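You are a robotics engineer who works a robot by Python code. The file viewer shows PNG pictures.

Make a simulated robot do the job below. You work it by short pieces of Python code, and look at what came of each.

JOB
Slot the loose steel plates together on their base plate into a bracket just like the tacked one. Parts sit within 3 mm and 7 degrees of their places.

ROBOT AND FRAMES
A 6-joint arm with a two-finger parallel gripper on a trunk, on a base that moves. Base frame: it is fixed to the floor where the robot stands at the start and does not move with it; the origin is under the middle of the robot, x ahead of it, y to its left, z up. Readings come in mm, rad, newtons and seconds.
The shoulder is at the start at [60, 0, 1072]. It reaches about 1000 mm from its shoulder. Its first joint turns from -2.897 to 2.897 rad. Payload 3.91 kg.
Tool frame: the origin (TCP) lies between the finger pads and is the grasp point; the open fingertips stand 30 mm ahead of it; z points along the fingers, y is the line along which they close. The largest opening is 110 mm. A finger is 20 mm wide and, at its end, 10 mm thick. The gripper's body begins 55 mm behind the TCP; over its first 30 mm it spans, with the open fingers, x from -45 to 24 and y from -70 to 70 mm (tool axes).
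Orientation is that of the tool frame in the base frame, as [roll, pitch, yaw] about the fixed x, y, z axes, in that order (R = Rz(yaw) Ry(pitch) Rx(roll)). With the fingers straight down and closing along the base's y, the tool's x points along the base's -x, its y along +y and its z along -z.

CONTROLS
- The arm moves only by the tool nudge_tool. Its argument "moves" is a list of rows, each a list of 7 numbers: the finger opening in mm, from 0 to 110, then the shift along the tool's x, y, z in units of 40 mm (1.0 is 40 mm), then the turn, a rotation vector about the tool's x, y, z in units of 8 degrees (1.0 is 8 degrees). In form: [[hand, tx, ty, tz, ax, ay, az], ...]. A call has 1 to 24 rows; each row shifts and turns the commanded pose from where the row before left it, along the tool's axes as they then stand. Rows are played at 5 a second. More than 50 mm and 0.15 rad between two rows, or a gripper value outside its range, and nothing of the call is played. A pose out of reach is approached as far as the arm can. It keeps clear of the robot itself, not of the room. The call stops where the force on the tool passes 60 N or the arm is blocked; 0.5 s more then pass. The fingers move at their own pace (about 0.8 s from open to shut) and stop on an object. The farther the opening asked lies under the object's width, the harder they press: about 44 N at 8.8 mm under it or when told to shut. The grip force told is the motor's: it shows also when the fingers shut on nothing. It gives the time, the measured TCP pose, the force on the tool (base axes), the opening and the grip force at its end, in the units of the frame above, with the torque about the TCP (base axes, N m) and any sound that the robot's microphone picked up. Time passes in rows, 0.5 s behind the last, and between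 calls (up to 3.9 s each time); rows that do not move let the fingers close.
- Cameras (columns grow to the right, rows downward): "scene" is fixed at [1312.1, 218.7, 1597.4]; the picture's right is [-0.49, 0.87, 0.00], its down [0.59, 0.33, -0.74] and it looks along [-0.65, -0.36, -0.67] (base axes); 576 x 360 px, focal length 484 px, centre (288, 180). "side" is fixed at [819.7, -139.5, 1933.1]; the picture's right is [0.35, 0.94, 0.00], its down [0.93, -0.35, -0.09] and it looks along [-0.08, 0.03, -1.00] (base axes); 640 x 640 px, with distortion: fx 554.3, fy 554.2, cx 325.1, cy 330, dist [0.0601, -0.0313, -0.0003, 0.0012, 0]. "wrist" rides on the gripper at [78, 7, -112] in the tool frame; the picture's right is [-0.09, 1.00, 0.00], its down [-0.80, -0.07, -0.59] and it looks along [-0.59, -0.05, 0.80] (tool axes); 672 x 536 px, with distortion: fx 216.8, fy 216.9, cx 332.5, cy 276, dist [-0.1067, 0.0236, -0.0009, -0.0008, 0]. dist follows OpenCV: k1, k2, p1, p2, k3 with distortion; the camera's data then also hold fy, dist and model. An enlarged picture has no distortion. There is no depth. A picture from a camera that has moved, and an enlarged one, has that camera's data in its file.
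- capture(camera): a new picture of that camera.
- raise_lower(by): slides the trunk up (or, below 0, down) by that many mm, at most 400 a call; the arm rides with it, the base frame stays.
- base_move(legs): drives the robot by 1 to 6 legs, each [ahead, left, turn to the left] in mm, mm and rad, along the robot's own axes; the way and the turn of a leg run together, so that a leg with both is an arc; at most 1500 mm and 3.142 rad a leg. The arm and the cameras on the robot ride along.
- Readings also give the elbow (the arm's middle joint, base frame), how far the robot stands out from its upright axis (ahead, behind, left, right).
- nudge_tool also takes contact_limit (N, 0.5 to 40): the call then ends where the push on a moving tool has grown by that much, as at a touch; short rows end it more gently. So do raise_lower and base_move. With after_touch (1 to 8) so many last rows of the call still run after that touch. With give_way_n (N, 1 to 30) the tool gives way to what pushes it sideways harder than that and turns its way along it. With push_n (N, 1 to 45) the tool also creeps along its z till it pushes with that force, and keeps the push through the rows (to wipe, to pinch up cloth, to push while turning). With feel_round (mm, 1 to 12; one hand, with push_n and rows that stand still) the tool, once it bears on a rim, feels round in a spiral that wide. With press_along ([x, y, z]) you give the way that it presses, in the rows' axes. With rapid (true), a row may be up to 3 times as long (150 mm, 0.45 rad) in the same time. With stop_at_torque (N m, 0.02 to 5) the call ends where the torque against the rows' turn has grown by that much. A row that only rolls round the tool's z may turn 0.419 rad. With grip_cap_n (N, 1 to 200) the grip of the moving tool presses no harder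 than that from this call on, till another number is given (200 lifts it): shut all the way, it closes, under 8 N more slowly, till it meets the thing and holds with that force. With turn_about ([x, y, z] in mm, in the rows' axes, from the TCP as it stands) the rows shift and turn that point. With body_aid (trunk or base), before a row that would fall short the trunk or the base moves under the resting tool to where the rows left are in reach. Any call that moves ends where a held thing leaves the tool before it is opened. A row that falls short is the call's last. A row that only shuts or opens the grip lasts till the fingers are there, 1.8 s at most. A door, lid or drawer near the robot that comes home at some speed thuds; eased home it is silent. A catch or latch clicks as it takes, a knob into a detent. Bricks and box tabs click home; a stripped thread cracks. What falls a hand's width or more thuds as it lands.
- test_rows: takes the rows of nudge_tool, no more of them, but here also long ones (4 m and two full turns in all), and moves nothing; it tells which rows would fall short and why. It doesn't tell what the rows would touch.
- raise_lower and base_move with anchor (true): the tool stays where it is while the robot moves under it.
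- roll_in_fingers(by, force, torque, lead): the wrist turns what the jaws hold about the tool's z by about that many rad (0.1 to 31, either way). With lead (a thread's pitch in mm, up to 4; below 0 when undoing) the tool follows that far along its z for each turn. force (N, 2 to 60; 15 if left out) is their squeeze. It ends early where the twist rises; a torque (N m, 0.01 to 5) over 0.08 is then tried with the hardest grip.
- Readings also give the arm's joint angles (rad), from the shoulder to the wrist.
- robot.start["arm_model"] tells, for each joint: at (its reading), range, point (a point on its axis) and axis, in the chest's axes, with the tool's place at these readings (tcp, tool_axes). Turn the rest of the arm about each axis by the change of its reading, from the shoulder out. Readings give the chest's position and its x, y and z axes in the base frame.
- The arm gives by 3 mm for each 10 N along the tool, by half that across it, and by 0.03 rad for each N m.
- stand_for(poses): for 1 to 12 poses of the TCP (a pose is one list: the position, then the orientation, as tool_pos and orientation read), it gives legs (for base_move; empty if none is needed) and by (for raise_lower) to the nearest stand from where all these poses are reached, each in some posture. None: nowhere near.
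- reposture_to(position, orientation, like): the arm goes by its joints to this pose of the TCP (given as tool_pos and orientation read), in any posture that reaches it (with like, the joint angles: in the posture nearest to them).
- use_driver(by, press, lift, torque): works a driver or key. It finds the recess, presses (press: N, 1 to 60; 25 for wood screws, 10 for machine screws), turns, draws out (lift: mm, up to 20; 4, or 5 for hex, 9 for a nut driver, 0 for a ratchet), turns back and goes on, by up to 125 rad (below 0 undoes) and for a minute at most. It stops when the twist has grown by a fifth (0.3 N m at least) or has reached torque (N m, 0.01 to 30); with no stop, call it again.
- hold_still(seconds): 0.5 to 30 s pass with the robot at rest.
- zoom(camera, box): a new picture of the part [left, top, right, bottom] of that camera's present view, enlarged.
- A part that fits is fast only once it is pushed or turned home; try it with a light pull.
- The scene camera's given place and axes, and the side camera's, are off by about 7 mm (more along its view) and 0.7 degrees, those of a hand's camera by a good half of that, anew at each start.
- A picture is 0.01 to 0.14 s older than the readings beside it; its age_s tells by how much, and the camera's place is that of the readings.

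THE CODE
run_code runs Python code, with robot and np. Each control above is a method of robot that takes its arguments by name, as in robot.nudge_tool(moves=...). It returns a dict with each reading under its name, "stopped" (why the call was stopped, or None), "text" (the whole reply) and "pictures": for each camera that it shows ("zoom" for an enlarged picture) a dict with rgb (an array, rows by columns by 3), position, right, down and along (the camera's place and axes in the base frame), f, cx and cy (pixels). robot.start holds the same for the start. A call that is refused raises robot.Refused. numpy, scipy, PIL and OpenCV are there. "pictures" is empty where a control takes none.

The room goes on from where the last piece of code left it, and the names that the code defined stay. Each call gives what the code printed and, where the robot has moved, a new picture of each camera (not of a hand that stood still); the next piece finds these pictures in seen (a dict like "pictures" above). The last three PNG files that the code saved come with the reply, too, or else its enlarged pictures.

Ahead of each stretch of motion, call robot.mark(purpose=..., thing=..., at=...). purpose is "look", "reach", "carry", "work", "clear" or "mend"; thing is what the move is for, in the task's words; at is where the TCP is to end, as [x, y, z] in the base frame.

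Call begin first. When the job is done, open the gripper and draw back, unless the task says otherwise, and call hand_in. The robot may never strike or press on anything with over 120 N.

Request:
begin()

```text
The code runs in /workdir/runs/start0.
time: 0.0
tool_pos: [448.6, 225.1, 1104.1]
orientation: [3.14, -0.001, -3.141]
contact_force: [0.2, 0.5, -0.3]
ft_torque: [0.01, 0.01, -0.03]
opening: 110.0
grasp_force: 0.0
joint angles: [-0.672, 0.41, 0.0, 1.531, 0.0, 1.201, 0.672]
elbow: [156.8, 78.5, 1487.9]
trunk travel left (down, up): [-487.0, 53.0]
robot x, y, heading: [1.4, -2.5, -0.002]
stands out: [499.0, 280.0, 331.0, 280.0]
chest position: [0.6, 1.8, 1072.7]
chest axes: [[1.0, 0.0, -0.0006], [0.0, 1.0, -0.0008], [0.0006, 0.0008, 1.0]]
at 0 s; pictures: scene, wrist, side
```

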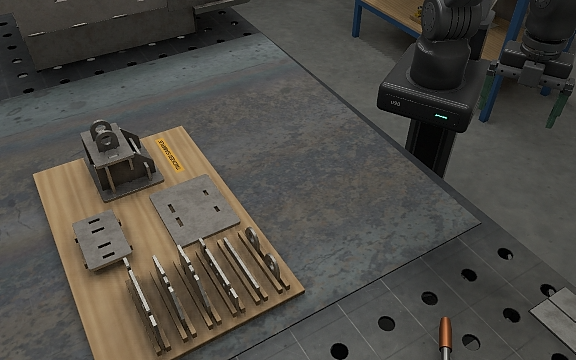

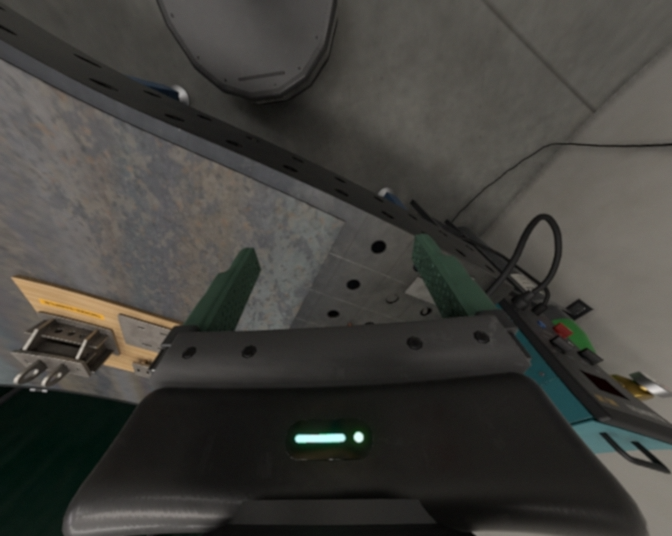

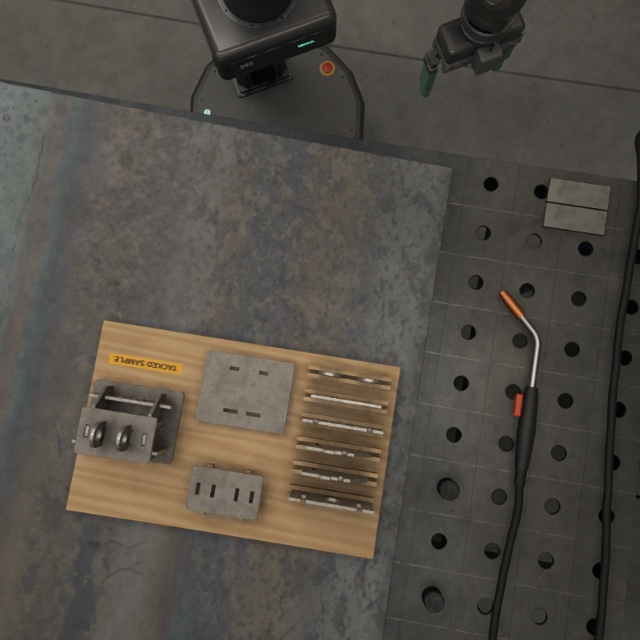

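```python
from PIL import Image
import json
print(robot.start.keys())
print(robot.start['arm_model'])
for k,v in robot.start['pictures'].items():
    print(k,{a:b for a,b in v.items() if a!='rgb'})
def Z(cam,box,name=None):
    r=robot.zoom(camera=cam,box=box)
    p=r['pictures']['zoom']
    if name: Image.fromarray(p['rgb']).save(name)
    return p
z1=Z('side',[60,350,200,490],'a.png')
z2=Z('side',[170,335,310,475],'b.png')
z3=Z('side',[260,355,420,525],'c.png')
print({a:b for a,b in z1.items() if a!='rgb'},z1['rgb'].shape)
```

```text
dict_keys(['stopped', 'text', 'time', 'tool_pos', 'orientation', 'contact_force', 'ft_torque', 'opening', 'grasp_force', 'joint angles', 'elbow', 'trunk travel left (down, up)', 'robot x, y, heading', 'stands out', 'chest position', 'chest axes', 'pictures', 'arm_model'])
{'at': [-0.67143, 0.4105, 0.0, 1.52996, 0.0, 1.20131, 0.67125], 'range': [[-2.86234, 2.86234], [-1.46608, 2.05949], [0.0, 0.0], [0.03491, 2.6529], [-2.86234, 2.86234], [-2.00713, 2.00713], [-3.00197, 3.00197]], 'point': [[59.5, -0.7, -179.8], [59.3, -0.8, 0.2], [99.6, 31.1, 118.5], [157.5, 77.0, 414.5], [227.5, 132.7, 326.4], [446.8, 223.8, 238.1], [446.8, 223.9, 168.1]], 'axis': [[0.0006, 0.0008, -1.0], [-0.6221, 0.7829, 0.0002], [0.0, 0.0, 0.0], [-0.6221, 0.7829, 0.0002], [0.7303, 0.5804, -0.3603], [-0.6221, 0.7829, 0.0002], [0.0005, 0.0007, -1.0]], 'slides': [False, False, False, False, False, False, False], 'tcp': [446.9, 224.0, 33.1], 'tool_axes': [[-1.0, -0.0003, -0.0005], [-0.0003, 1.0, 0.0007], [0.0005, 0.0007, -1.0]]}
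scene {'position': array([1312.1,  218.7, 1597.4]), 'right': array([-0.4864,  0.8737,  0.    ]), 'down': array([ 0.5886,  0.3277, -0.739 ]), 'along': array([-0.6457, -0.3595, -0.6737]), 'f': 483.6, 'cx': 288.0, 'cy': 180.0, 'age_s': 0.061}
wrist {'position': array([ 371.7,  233.5, 1213.9]), 'right': array([ 0.0896,  0.9959, -0.0012]), 'down': array([ 0.8014, -0.0715,  0.5938]), 'along': array([ 0.5913, -0.0542, -0.8046]), 'f': 216.8, 'cx': 332.5, 'cy': 276.0, 'fy': 216.9, 'dist': array([-0.1067,  0.0236, -0.0009, -0.0008,  0.    ]), 'model': 'radial', 'age_s': 0.046}
side {'position': array([ 819.7, -139.5, 1933.1]), 'right': array([0.3472, 0.9378, 0.    ]), 'down': array([ 0.9339, -0.3458, -0.0906]), 'along': array([-0.0849,  0.0314, -0.9959]), 'f': 554.3, 'cx': 325.1, 'cy': 330.0, 'fy': 554.2, 'dist': array([ 0.0601, -0.0313, -0.0003,  0.0012,  0.    ]), 'model': 'radial', 'age_s': 0.105}
{'position': array([ 819.7, -139.5, 1933.1]), 'right': array([0.3472, 0.9378, 0.    ]), 'down': array([ 0.9339, -0.3458, -0.0906]), 'along': array([-0.0849,  0.0314, -0.9959]), 'f': 2550.1, 'cx': 1209.7, 'cy': -91.5, 'age_s': 0.105} (640, 640, 3)
at 0 s; pictures: a.png, b.png, c.png
```

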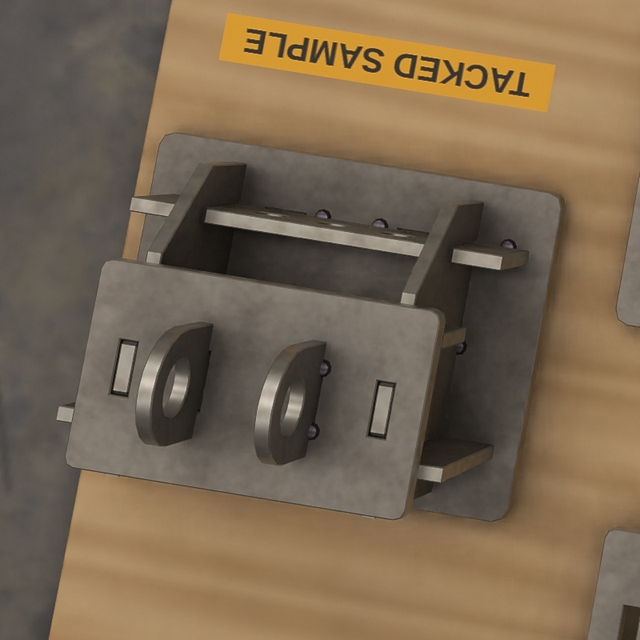

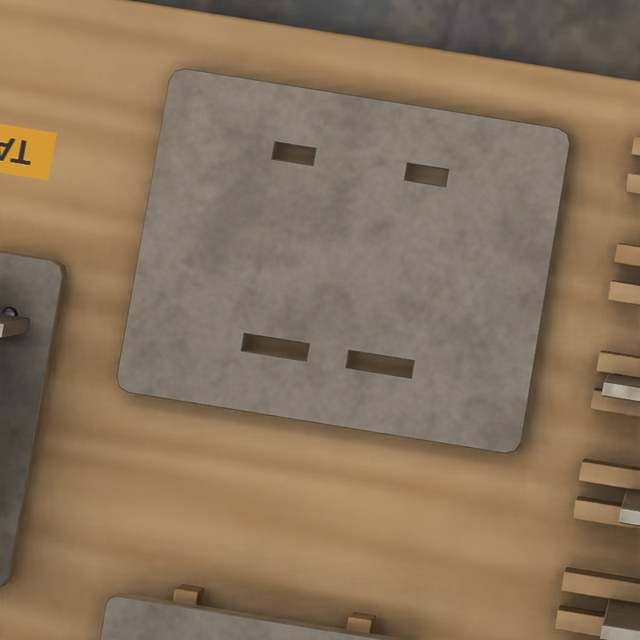

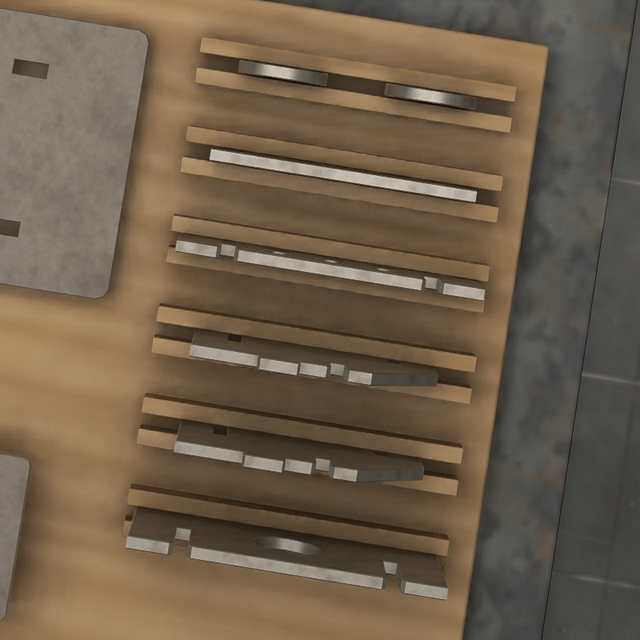

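```python
s1=Z('scene',[70,110,180,210],'a.png')
s2=Z('scene',[110,215,310,360],'b.png')
s3=Z('scene',[60,165,250,285],'c.png')
print(s1['rgb'].shape,s2['rgb'].shape)
```

```text
(360, 576, 3) (360, 576, 3)
at 0 s; pictures: a.png, b.png, c.png
```

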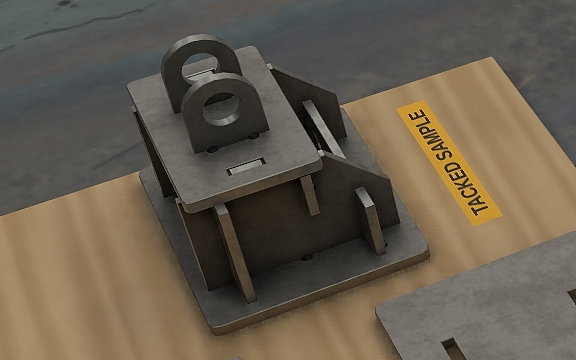

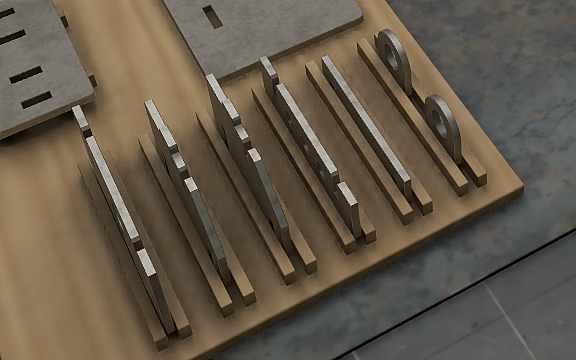

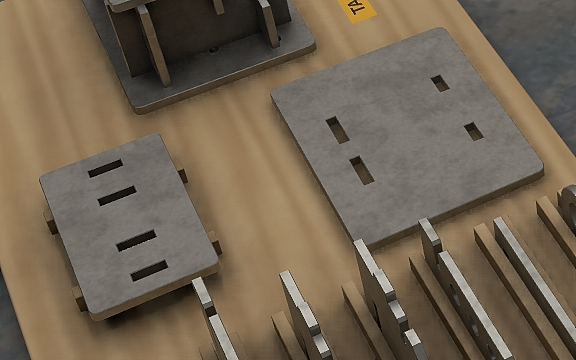

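```python
import cv2, time
def mosaic(cam, box, S=6, base=None):
    # undistorted pinhole mosaic with f = S*f0
    c0=robot.start['pictures'][cam]
    f0=c0['f']
    H0,W0=c0['rgb'].shape[:2]
    l,t,r,b=box
    W=int((r-l)*S);H=int((b-t)*S)
    F=f0*S; CX=(c0['cx']-l)*S; CY=(c0['cy']-t)*S
    acc=np.zeros((H,W,3),np.float32); wt=np.zeros((H,W),np.float32)
    tw=W0/S; th=H0/S
    nx=int(np.ceil((r-l)/(tw*0.9))); ny=int(np.ceil((b-t)/(th*0.9)))
    xs=np.linspace(l,r-tw,nx) if nx>1 else [(l+r-tw)/2]
    ys=np.linspace(t,b-th,ny) if ny>1 else [(t+b-th)/2]
    for x in xs:
        for y in ys:
            x=max(0,min(x,W0-tw)); y=max(0,min(y,H0-th))
            p=Z(cam,[int(round(x)),int(round(y)),int(round(x+tw)),int(round(y+th))])
            s=F/p['f']
            M=np.array([[s,0,CX-s*p['cx']],[0,s,CY-s*p['cy']]])
            im=cv2.warpAffine(p['rgb'].astype(np.float32),M,(W,H),flags=cv2.INTER_CUBIC,borderMode=cv2.BORDER_REPLICATE)
            m=np.ones(p['rgb'].shape[:2],np.float32); m[:2]=0;m[-2:]=0;m[:,:2]=0;m[:,-2:]=0
            m=cv2.warpAffine(m,M,(W,H),flags=cv2.INTER_NEAREST)
            acc+=im*m[...,None]; wt+=m
    out=np.clip(acc/np.maximum(wt,1e-6)[...,None],0,255).astype(np.uint8)
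    return dict(rgb=out,position=p['position'],right=p['right'],down=p['down'],along=p['along'],f=F,cx=CX,cy=CY)
t=time.time()
Mside=mosaic('side',[55,310,415,570])
Mscene=mosaic('scene',[25,105,315,360])
print(time.time()-t)
Image.fromarray(Mside['rgb']).save('mside.png'); Image.fromarray(Mscene['rgb']).save('mscene.png')
print({a:b for a,b in Mside.items() if a!='rgb'},{a:b for a,b in Mscene.items() if a!='rgb'})
```

```text
20.052539348602295
{'position': array([ 819.7, -139.5, 1933.1]), 'right': array([0.3472, 0.9378, 0.    ]), 'down': array([ 0.9339, -0.3458, -0.0906]), 'along': array([-0.0849,  0.0314, -0.9959]), 'f': 3325.7999999999997, 'cx': 1620.6000000000001, 'cy': 120.0} {'position': array([1312.1,  218.7, 1597.4]), 'right': array([-0.4864,  0.8737,  0.    ]), 'down': array([ 0.5886,  0.3277, -0.739 ]), 'along': array([-0.6457, -0.3595, -0.6737]), 'f': 2901.6000000000004, 'cx': 1578.0, 'cy': 450.0}
at 0 s; pictures: mscene.png
```

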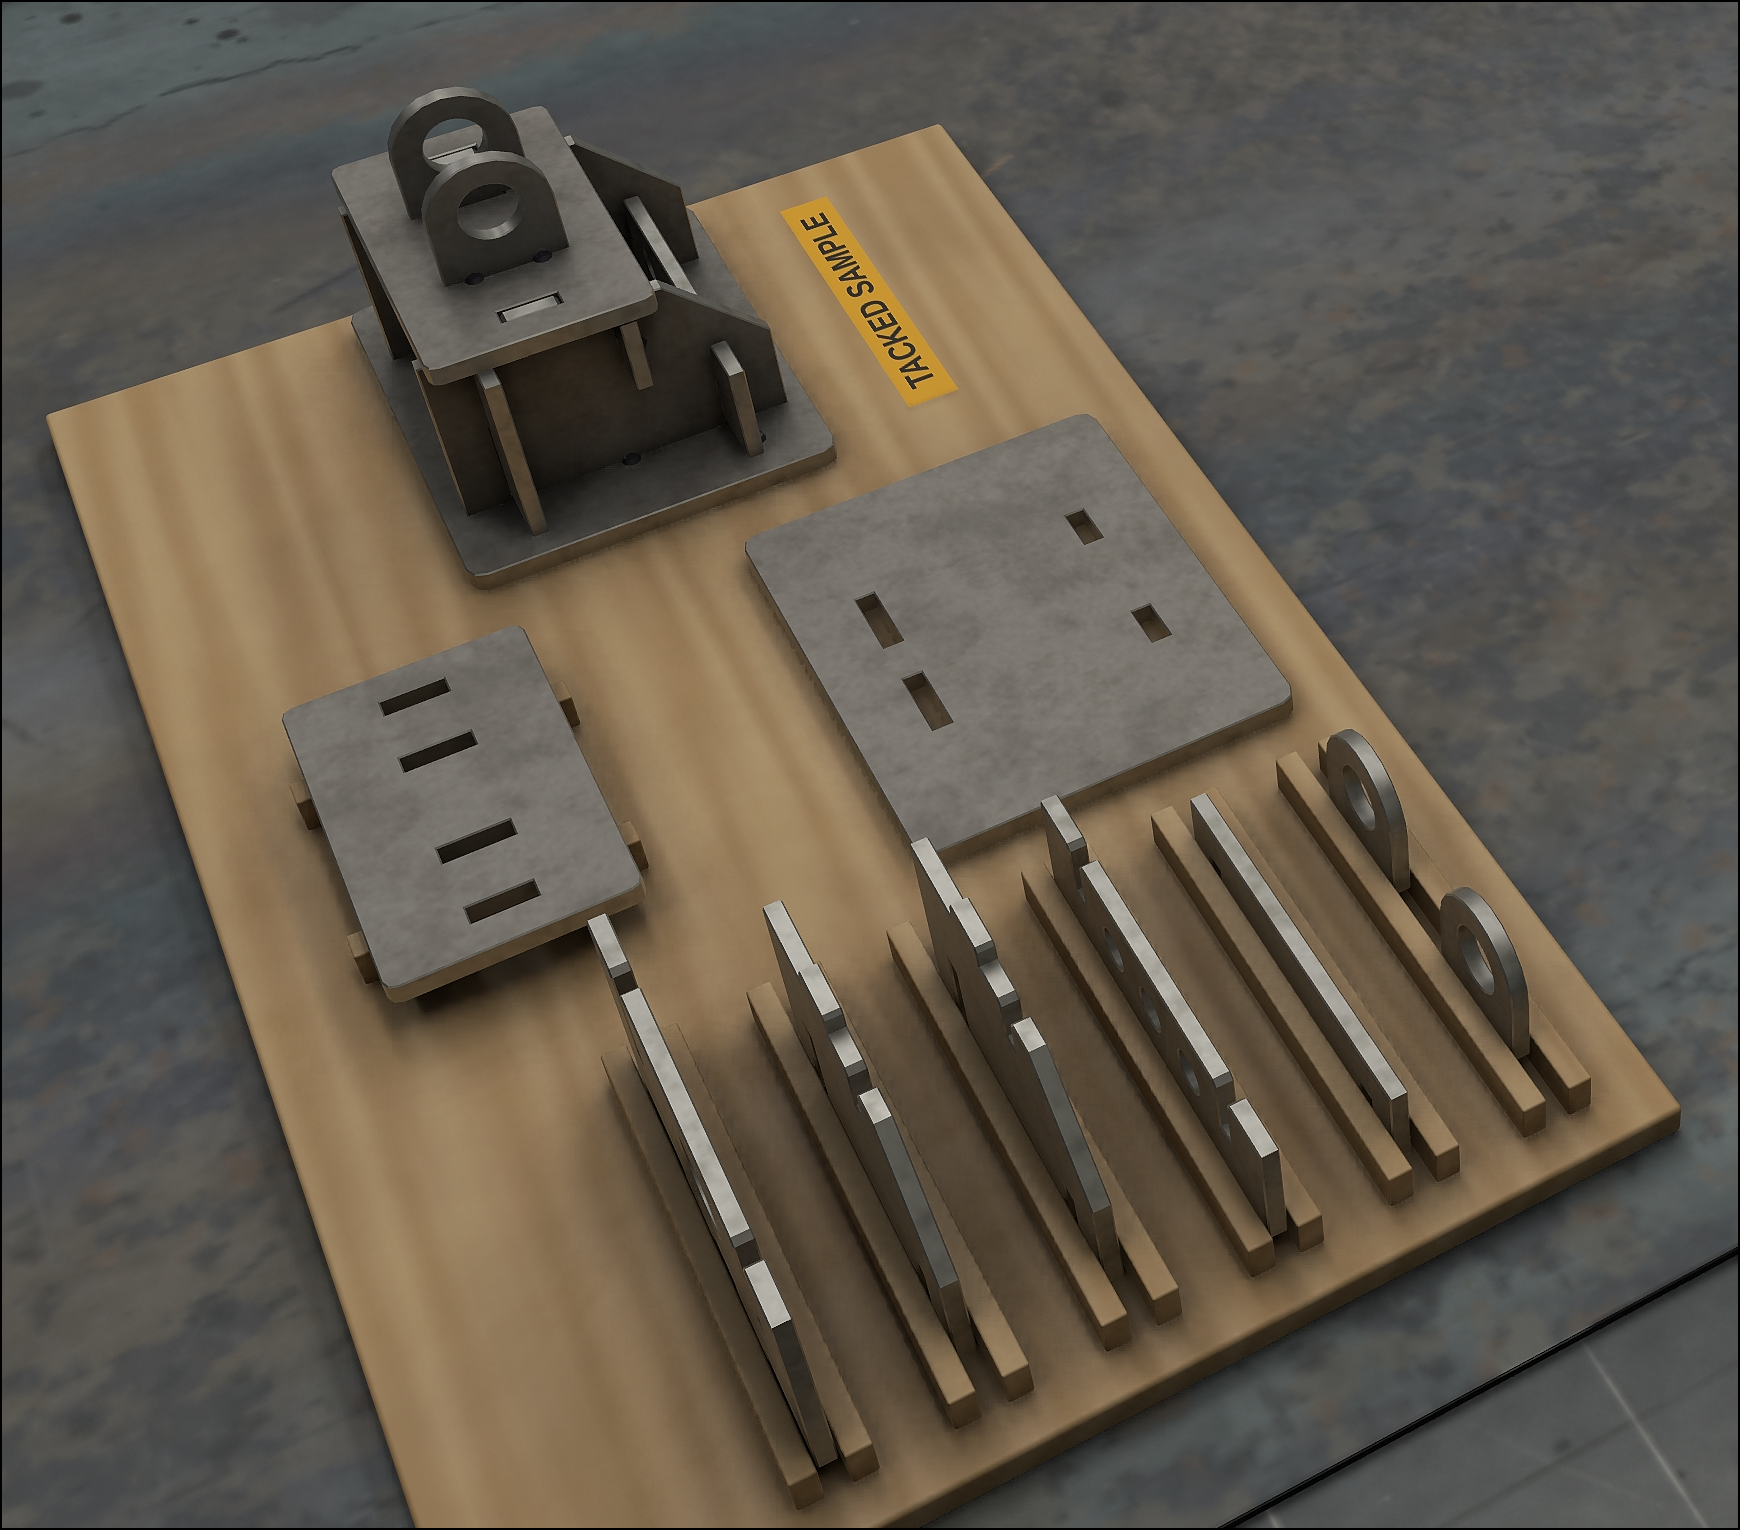

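View /workdir/runs/start0/mside.png

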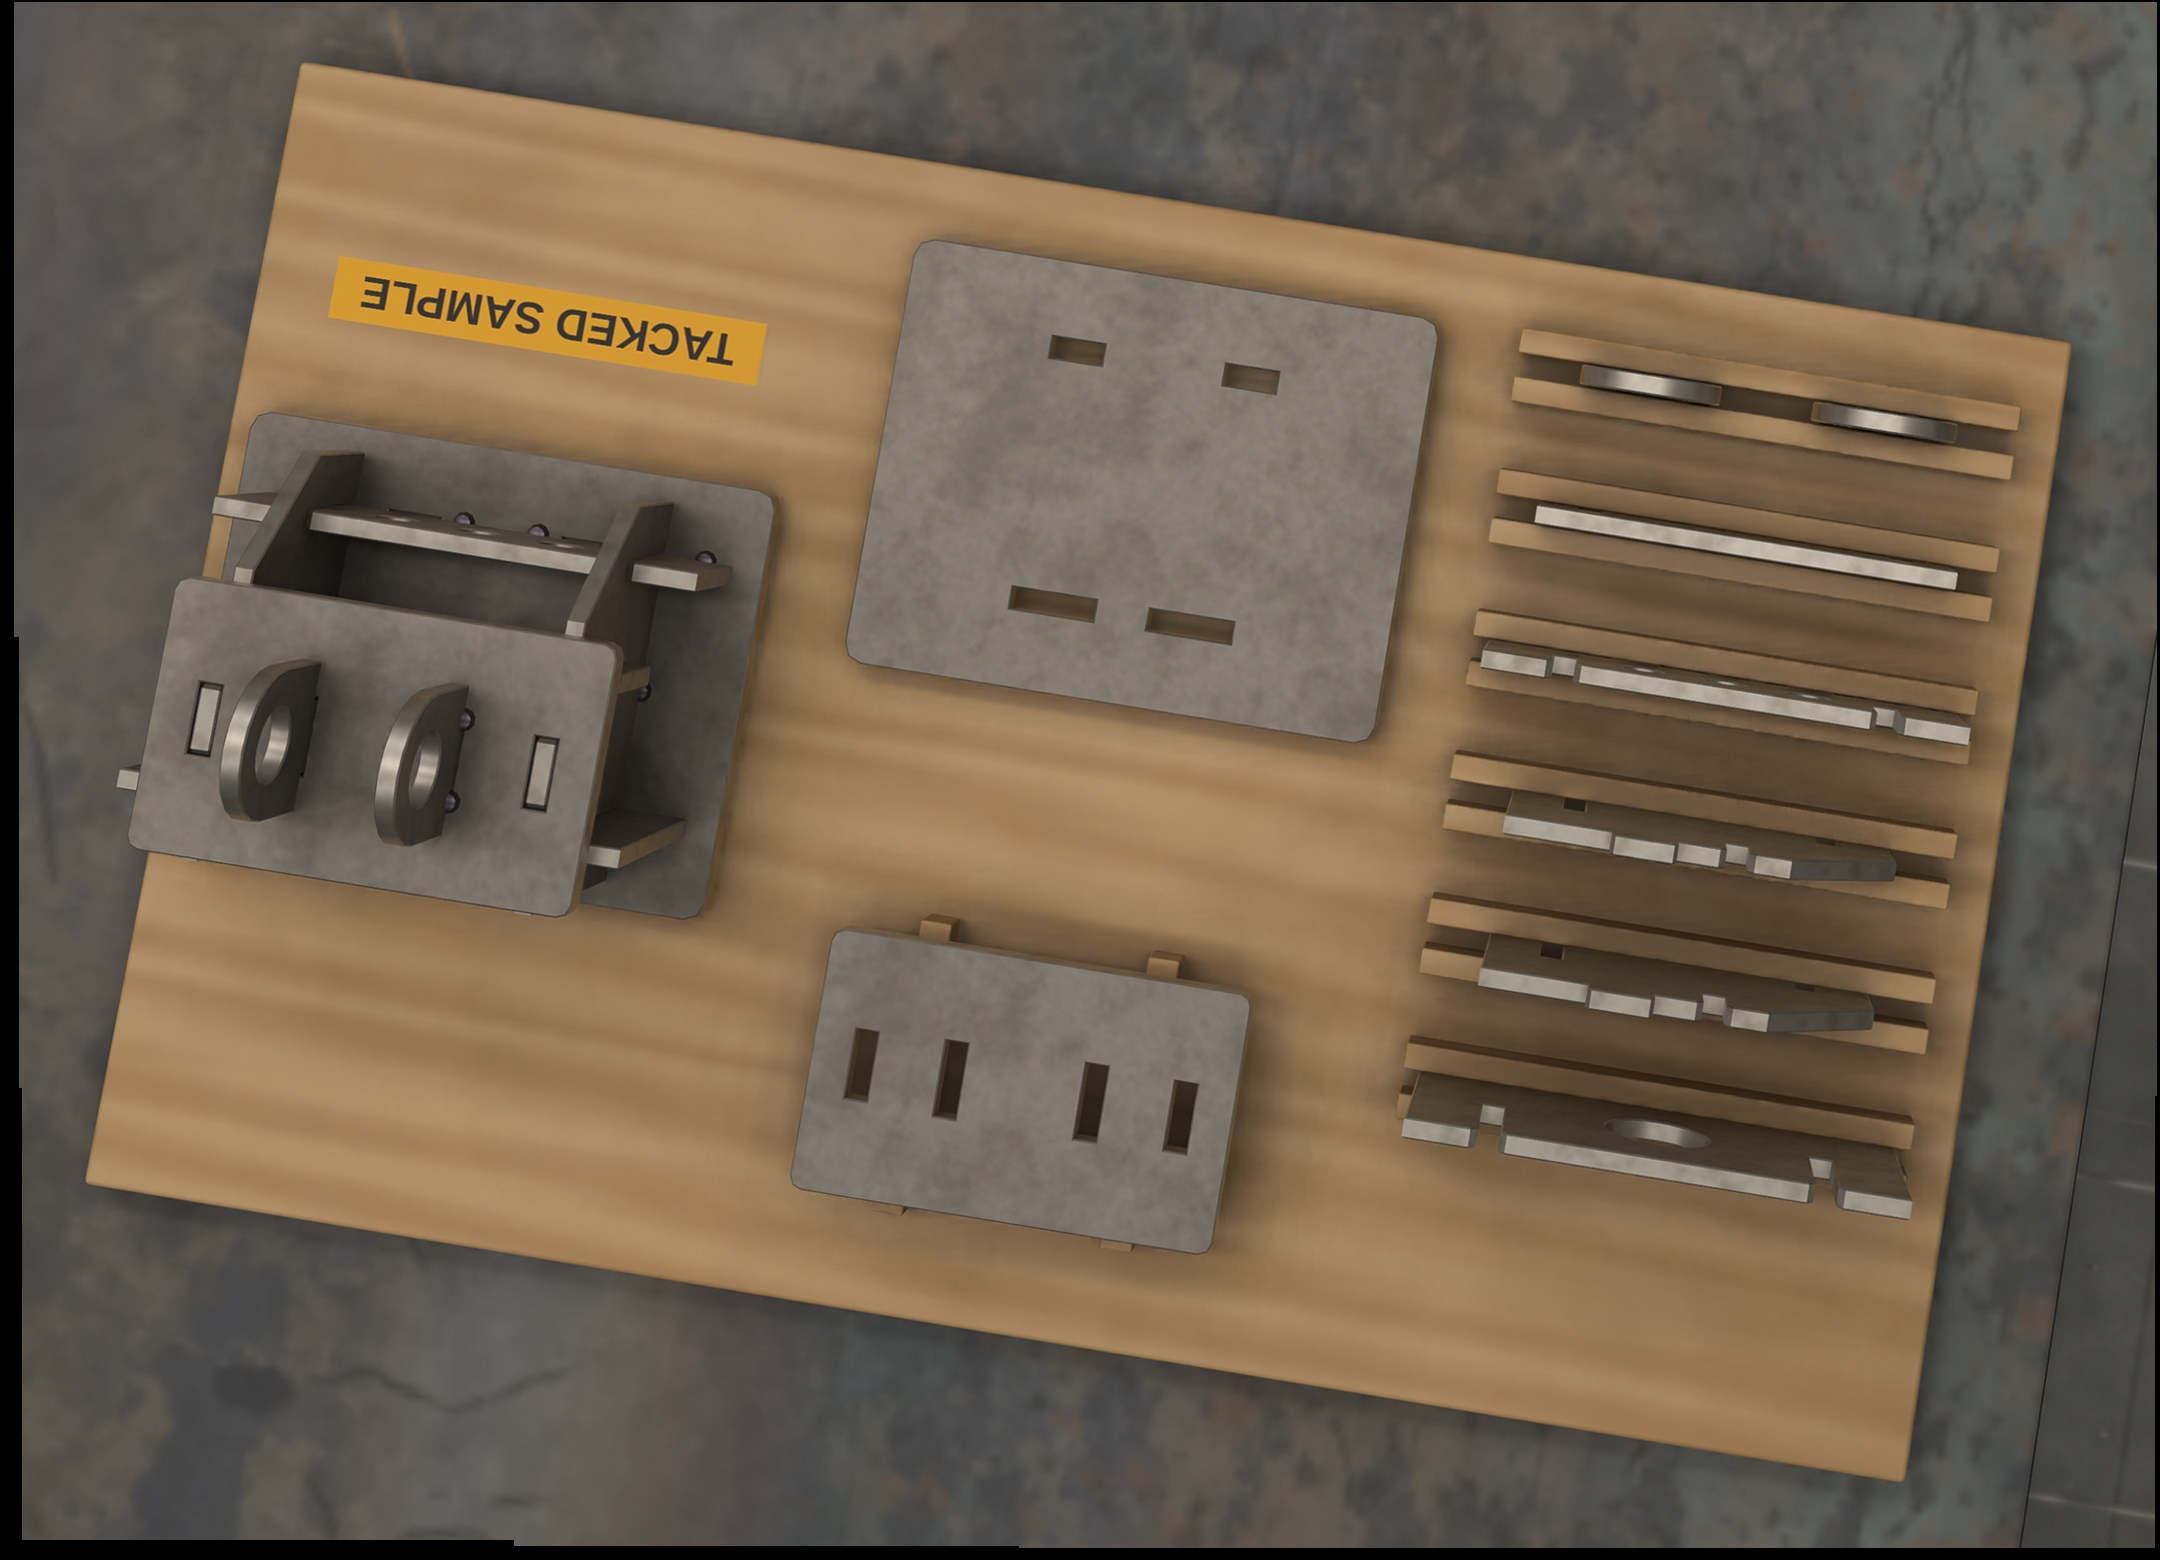

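```python
from scipy.spatial.transform import Rotation as Rot
from scipy.optimize import least_squares
def camR(c): 
    R=np.array([c['right'],c['down'],c['along']],float); U,_,Vt=np.linalg.svd(R); return U@Vt
def proj(c,P,corr=None):
    R=camR(c); p=np.array(c['position'],float)
    if corr is not None:
        R=R@Rot.from_rotvec(corr[3:6]).as_matrix().T; p=p+corr[:3]
    Q=(np.atleast_2d(P)-p)@R.T
    x=Q[:,0]/Q[:,2]; y=Q[:,1]/Q[:,2]
    if 'dist' in c and c['dist'] is not None:
        k1,k2,p1,p2,k3=c['dist']; r2=x*x+y*y; g=1+k1*r2+k2*r2*r2+k3*r2**3
        x,y=x*g+2*p1*x*y+p2*(r2+2*x*x), y*g+p1*(r2+2*y*y)+2*p2*x*y
    return np.stack([c['f']*x+c['cx'],c.get('fy',c['f'])*y+c['cy']],1)
def ray(c,uv,corr=None):
    R=camR(c); p=np.array(c['position'],float)
    if corr is not None:
        R=R@Rot.from_rotvec(corr[3:6]).as_matrix().T; p=p+corr[:3]
    x=(uv[0]-c['cx'])/c['f']; y=(uv[1]-c['cy'])/c.get('fy',c['f'])
    if 'dist' in c and c['dist'] is not None:
        x,y=cv2.undistortPoints(np.array([[[x,y]]],float),np.eye(3),np.array(c['dist'],float))[0,0]
    d=R.T@np.array([x,y,1.]); return p,d/np.linalg.norm(d)
def tri(rays):
    A=np.zeros((3,3));b=np.zeros(3)
    for p,d in rays:
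        M=np.eye(3)-np.outer(d,d);A+=M;b+=M@p
    X=np.linalg.solve(A,b)
    return X,[np.linalg.norm(np.cross(X-p,d)) for p,d in rays]
def onz(c,uv,z,corr=None):
    p,d=ray(c,uv,corr); return p+d*(z-p[2])/d[2]
cor={
'brd1':((303,63),(938,124)),'brd2':((2070,343),(1680,1108)),'brd3':((86,1183),(46,416)),
'sA_tl':((1053,335),(1085,509)),'sA_tr':((1106,343),(1103,537)),'sA_br':((1102,367),(1084,545)),'sA_bl':((1048,358),(1065,516)),
'sB_tl':((1226,362),(1151,603)),'sB_tr':((1280,371),(1171,634)),'sB_br':((1276,395),(1151,642)),'sB_bl':((1222,386),(1131,611)),
'lA_tl':((1012,585),(875,592)),'lA_tr':((1098,599),(904,639)),'lA_br':((1094,623),(883,648)),'lA_bl':((1008,609),(855,600)),
'lB_tl':((1149,607),(923,671)),'lB_tr':((1235,621),(953,721)),'lB_br':((1231,645),(932,730)),'lB_bl':((1145,631),(902,680)),
'd1_tl':((856,1027),(446,678)),'d1_tr':((880,1031),(451,690)),'d1_br':((868,1103),(384,716)),'d1_bl':((844,1099),(379,703)),
'd4_tl':((1174,1079),(534,879)),'d4_tr':((1199,1083),(540,894)),'d4_br':((1187,1155),(469,923)),'d4_bl':((1162,1151),(463,908)),
'tie_tl':((1538,505),(1206,794)),'tie_bl':((1535,523),(1191,800)),'tie_tr':((1957,572),(1407,1092)),'tie_br':((1955,589),(1391,1099)),
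'wl_tl':((1484,652),(1057,795)),'wl_bl':((1481,669),(1041,801)),'wl_tr':((1970,728),(1279,1149)),'wl_br':((1968,745),(1262,1157)),
'wt_tl':((1404,1119),(605,914)),'wt_bl':((1401,1136),(588,921)),'wt_tr':((1912,1201),(790,1320)),'wt_br':((1910,1219),(771,1329)),
'c1_tl':((1506,815),(927,838)),'c1_bl':((1503,833),(911,845)),'c1_tr':((1792,861),(1046,1044)),'c1_br':((1790,879),(1029,1052)),
'c2_tl':((1482,967),(780,901)),'c2_bl':((1479,985),(763,908)),'c2_tr':((1769,1014),(891,1116)),'c2_br':((1767,1032),(873,1124)),
}
np.set_printoptions(precision=2,suppress=True,linewidth=160)
for k,(a,b) in cor.items():
    X,e=tri([ray(Mside,a),ray(Mscene,b)]);print(k,X,np.round(e[0]*2,2))
g1=Z('side',[410,0,530,110],'a.png'); g2=Z('scene',[470,30,576,135],'b.png')
g3=Z('wrist',[160,200,540,400],'c.png')
```

```text
brd1 [ 568.37 -499.43  873.21] 9.38
brd2 [848.39   0.66 864.75] 8.92
brd3 [ 878.79 -672.79  873.87] 10.88
sA_tl [ 733.92 -301.75  877.73] 8.12
sA_tr [ 742.38 -287.15  877.79] 8.91
sA_br [ 749.01 -290.78  877.71] 8.67
sA_bl [ 740.31 -305.75  877.72] 8.37
sB_tl [ 761.06 -253.4   877.53] 8.46
sB_tr [ 769.81 -238.52  877.47] 8.95
sB_br [ 776.48 -242.21  877.7 ] 8.85
sB_bl [ 767.76 -257.11  877.67] 8.44
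lA_tl [ 803.85 -340.16  877.97] 8.86
lA_tr [ 817.41 -316.16  878.82] 9.01
lA_br [ 824.05 -319.91  878.52] 9.09
lA_bl [ 810.43 -343.73  878.03] 8.68
lB_tl [ 825.25 -302.1   877.39] 8.8
lB_tr [ 838.85 -278.25  878.11] 9.17
lB_br [ 845.43 -281.92  878.02] 9.08
lB_bl [ 831.88 -305.82  877.18] 8.81
d1_tl [ 914.76 -427.04  892.28] 9.43
d1_tr [ 918.48 -420.35  893.46] 9.8
d1_br [ 937.64 -430.86  893.51] 9.86
d1_bl [ 933.94 -437.46  892.74] 9.57
d4_tl [ 963.48 -340.97  891.49] 9.55
d4_tr [ 967.3  -334.18  892.42] 9.99
d4_br [ 986.34 -344.81  892.65] 10.06
d4_bl [ 982.6  -351.66  891.62] 9.71
tie_tl [ 837.31 -175.7   897.31] 8.56
tie_bl [ 842.08 -178.32  897.73] 8.21
tie_tr [901.6  -61.44 895.9 ] 8.68
tie_br [906.23 -63.93 896.51] 8.74
wl_tl [ 872.73 -205.37  915.79] 7.83
wl_bl [ 877.23 -207.99  916.06] 7.94
wl_tr [945.33 -75.54 913.57] 8.18
wl_br [949.9  -78.   913.89] 8.36
wt_tl [ 989.78 -271.59  945.43] 8.7
wt_bl [ 994.01 -274.04  945.43] 8.67
wt_tr [1063.21 -141.65  943.59] 9.02
wt_br [1067.65 -143.96  943.98] 8.93
c1_tl [ 918.86 -214.48  938.06] 8.54
c1_bl [ 923.37 -216.99  938.11] 8.25
c1_tr [ 960.67 -140.08  937.17] 8.43
c1_br [ 965.29 -142.42  937.47] 8.33
c2_tl [ 957.98 -236.36  938.1 ] 9.05
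c2_bl [ 962.47 -238.88  938.27] 8.88
c2_tr [ 999.96 -162.05  937.31] 8.92
c2_br [1004.54 -164.4   937.75] 8.91
at 0 s; pictures: a.png, b.png, c.png
```

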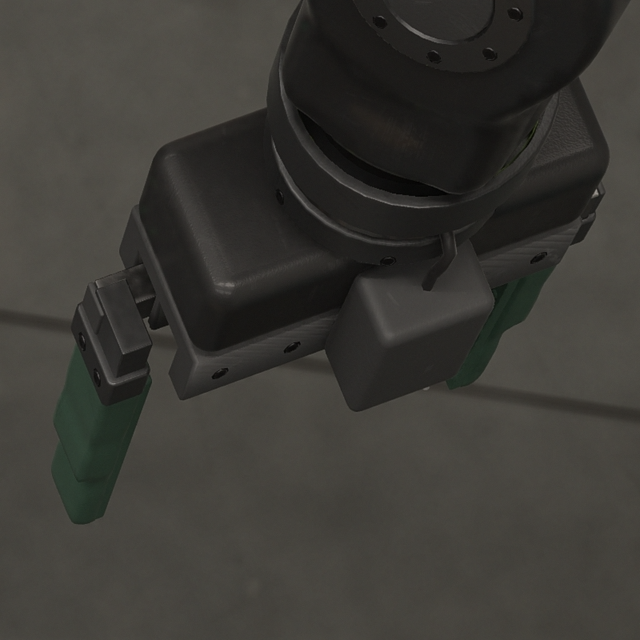

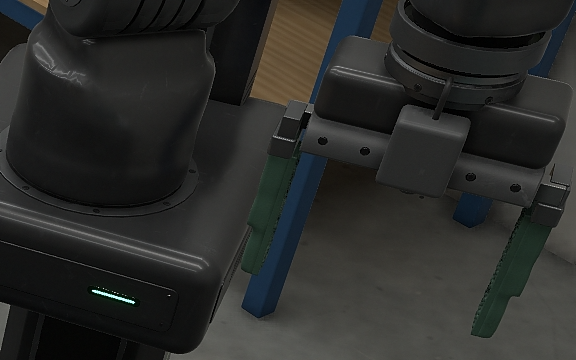

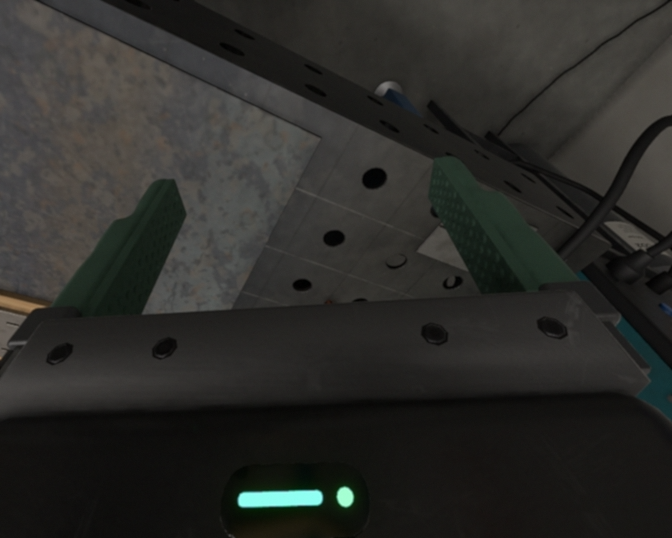

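```python
def crop(c,box,s,name,gam=1.0,grid=None):
    l,t,r,b=box
    im=c['rgb'][t:b,l:r]
    im=cv2.resize(im,None,fx=s,fy=s,interpolation=cv2.INTER_CUBIC)
    if gam!=1: im=(255*(im/255.)**gam).astype(np.uint8)
    Image.fromarray(im).save(name)
crop(Mscene,[310,70,850,600],2.4,'a.png',0.65)
crop(Mside,[100,400,800,940],2,'b.png',0.7)
crop(Mside,[1380,590,2020,1240],2,'c.png',0.7)
```

```text
at 0 s; pictures: a.png, b.png, c.png
```

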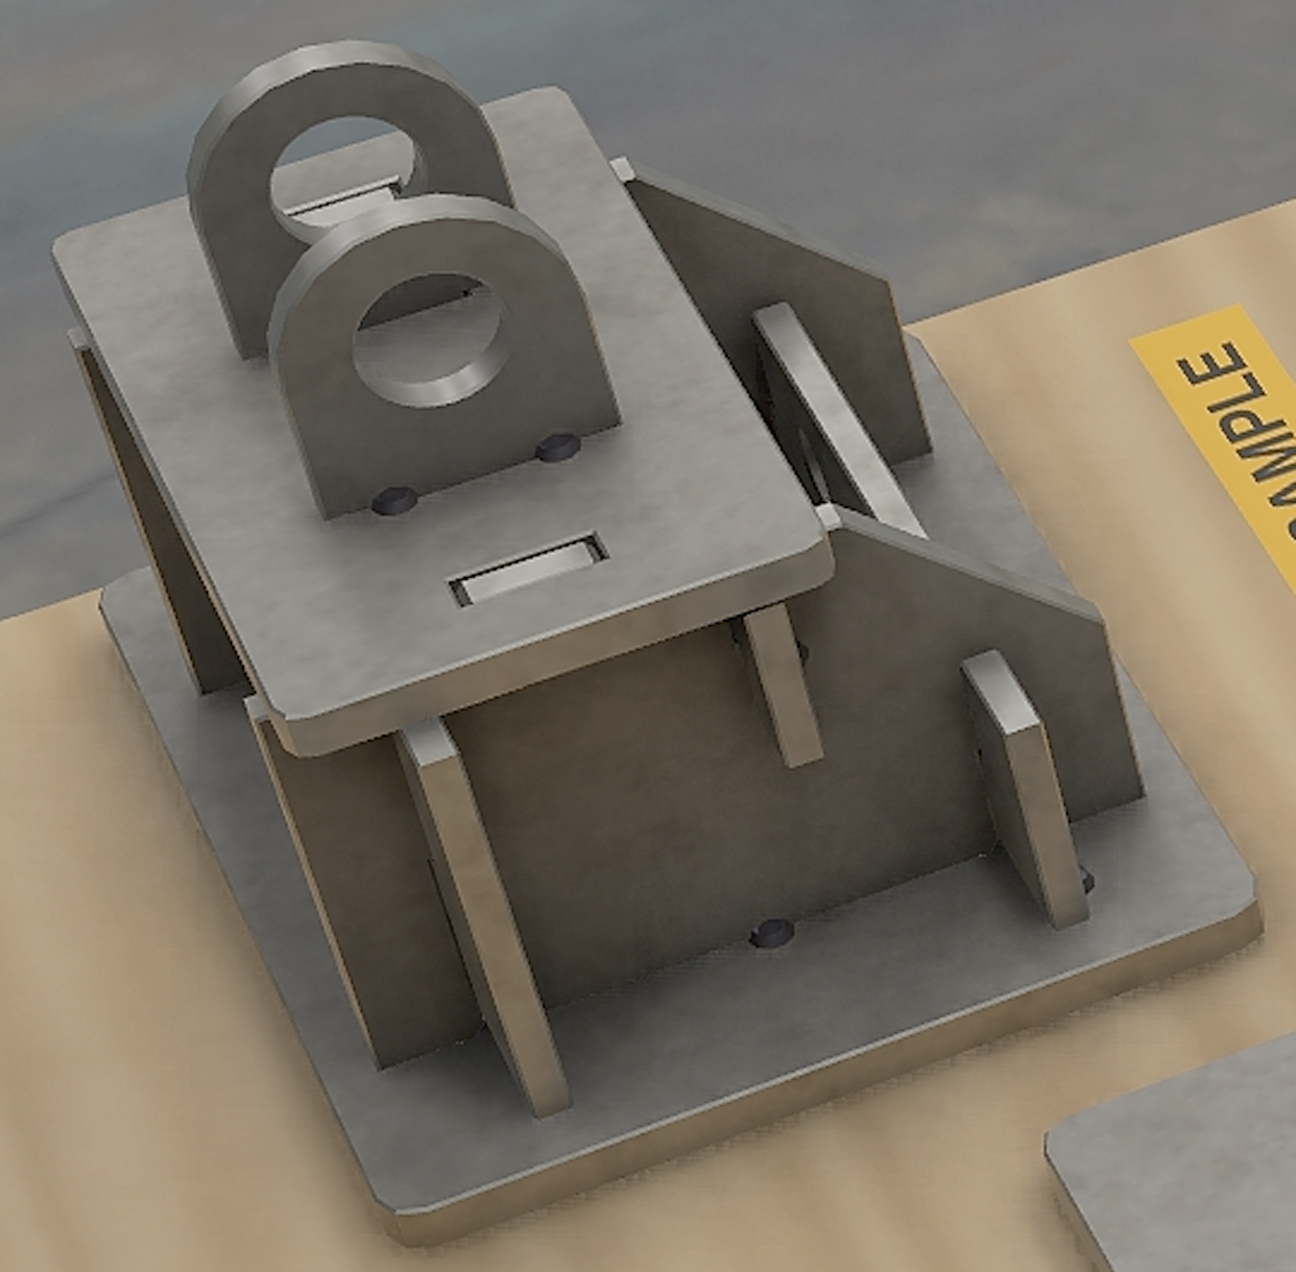

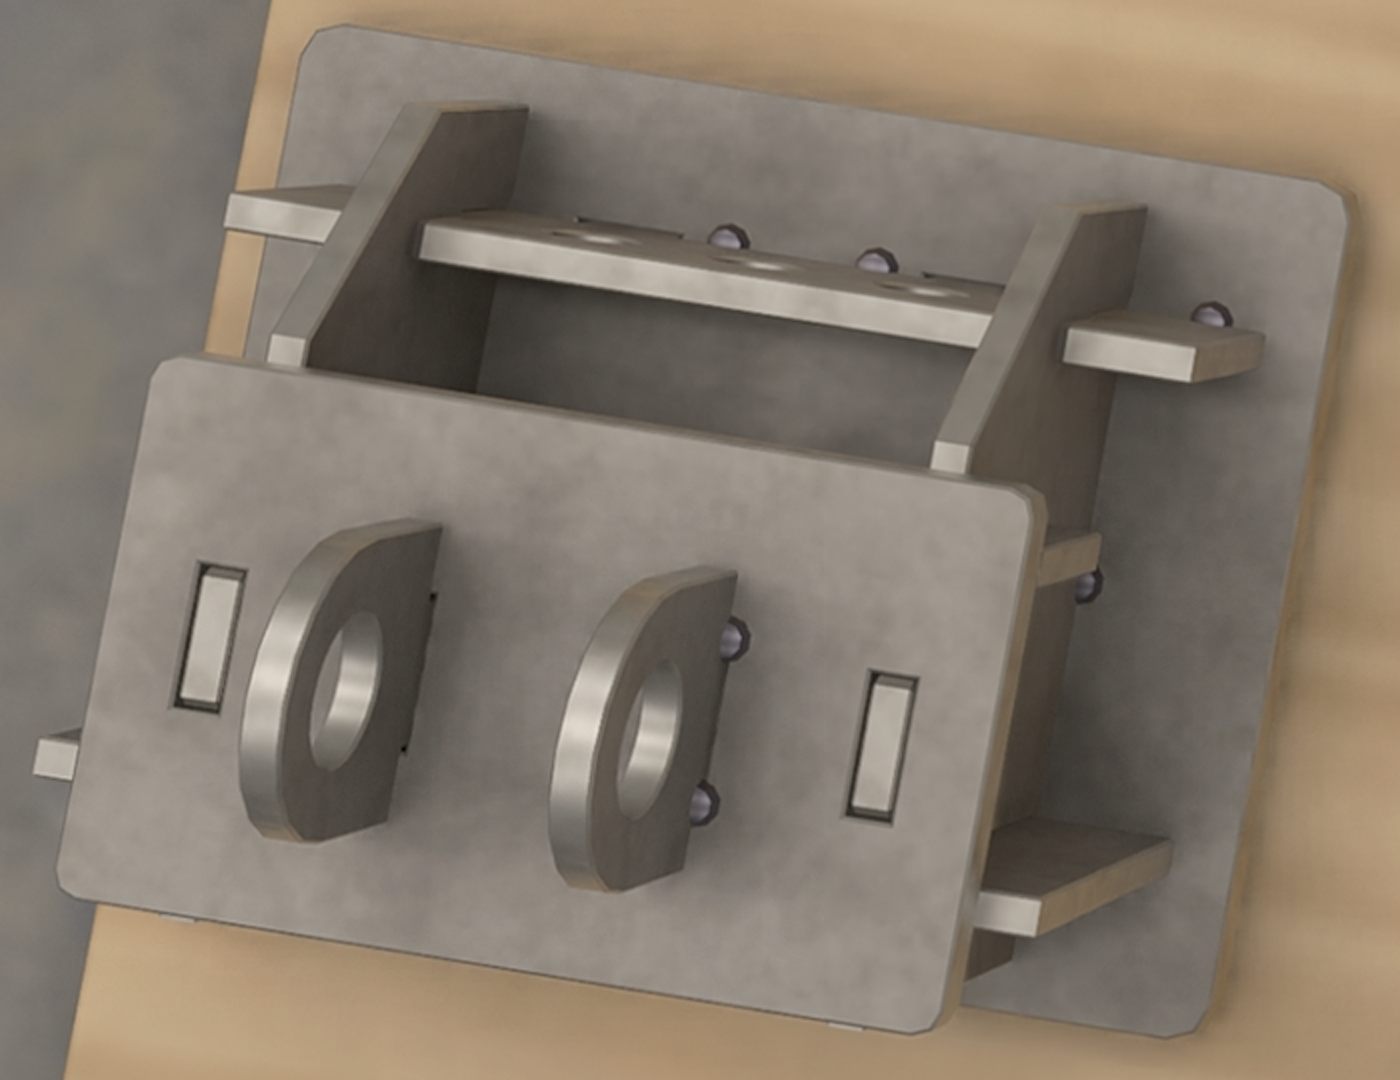

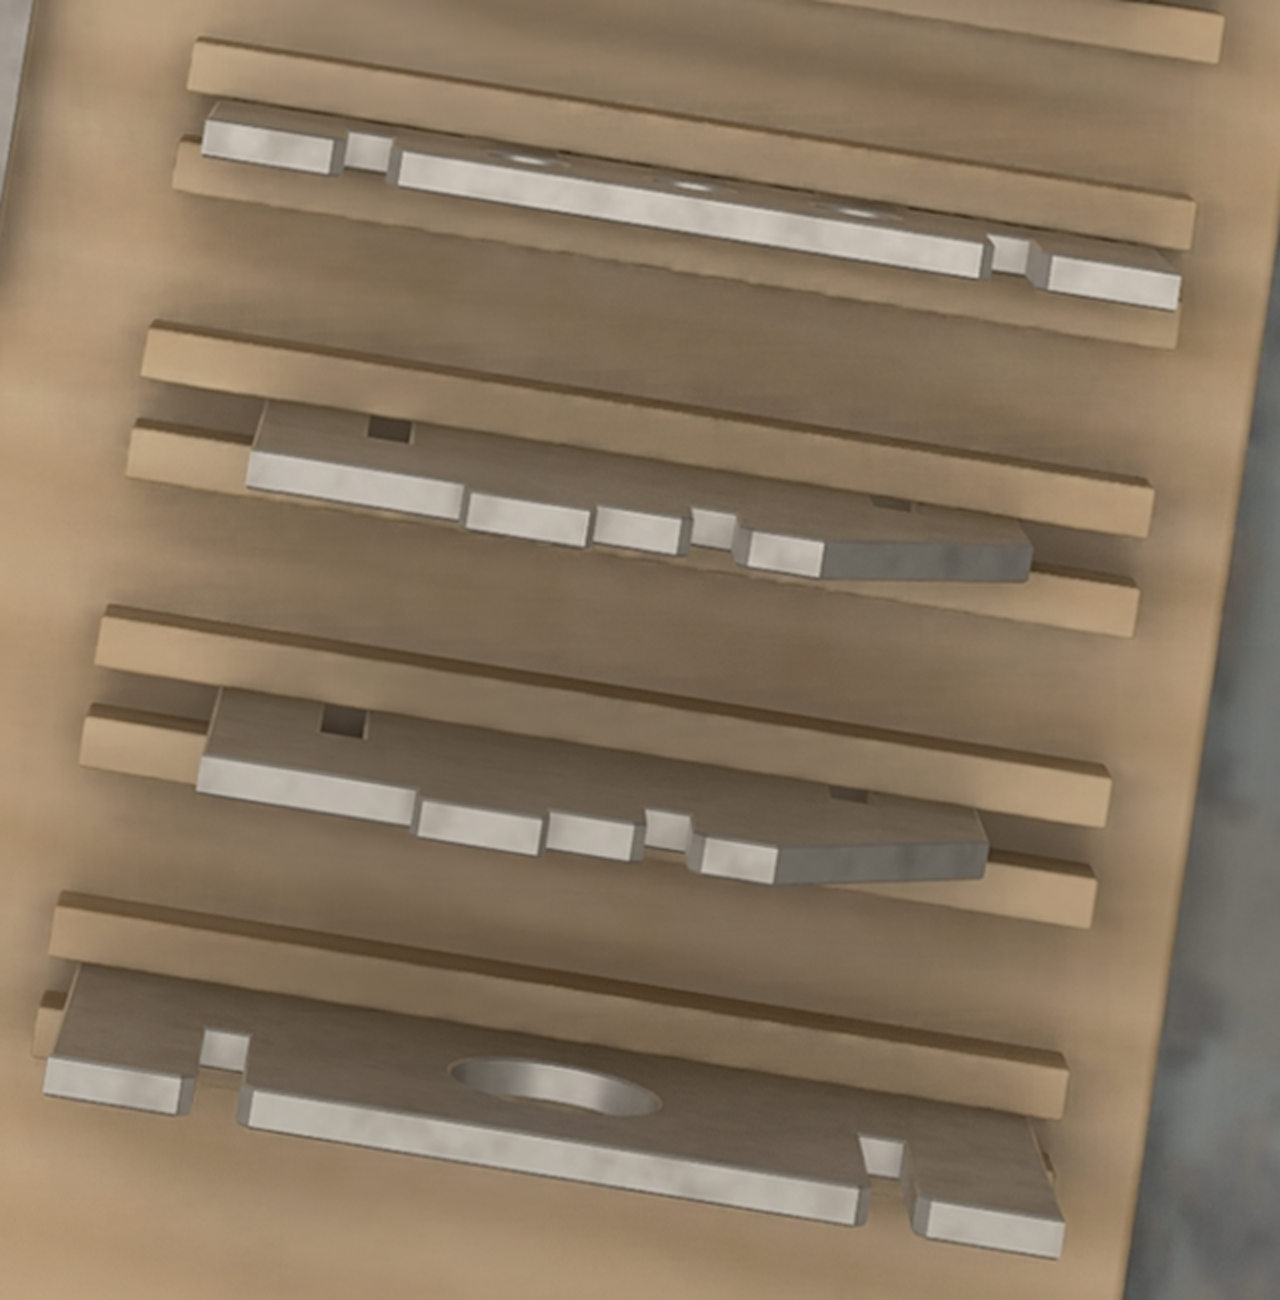

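```python
def poseT(r):
    return np.array(r['tool_pos'],float), Rot.from_euler('xyz',r['orientation']).as_matrix()
print(robot.start['tool_pos'],robot.start['orientation'])
P0,R0=poseT(robot.start)
side0=robot.start['pictures']['side']; scene0=robot.start['pictures']['scene']; wrist0=robot.start['pictures']['wrist']
t1=Z('side',[420,150,620,350],'a.png'); t2=Z('scene',[400,200,576,340],'b.png'); t3=Z('wrist',[0,260,190,410],'c.png')
```

```text
[448.6, 225.1, 1104.1] [3.14, -0.001, -3.141]
at 0 s; pictures: a.png, b.png, c.png
```

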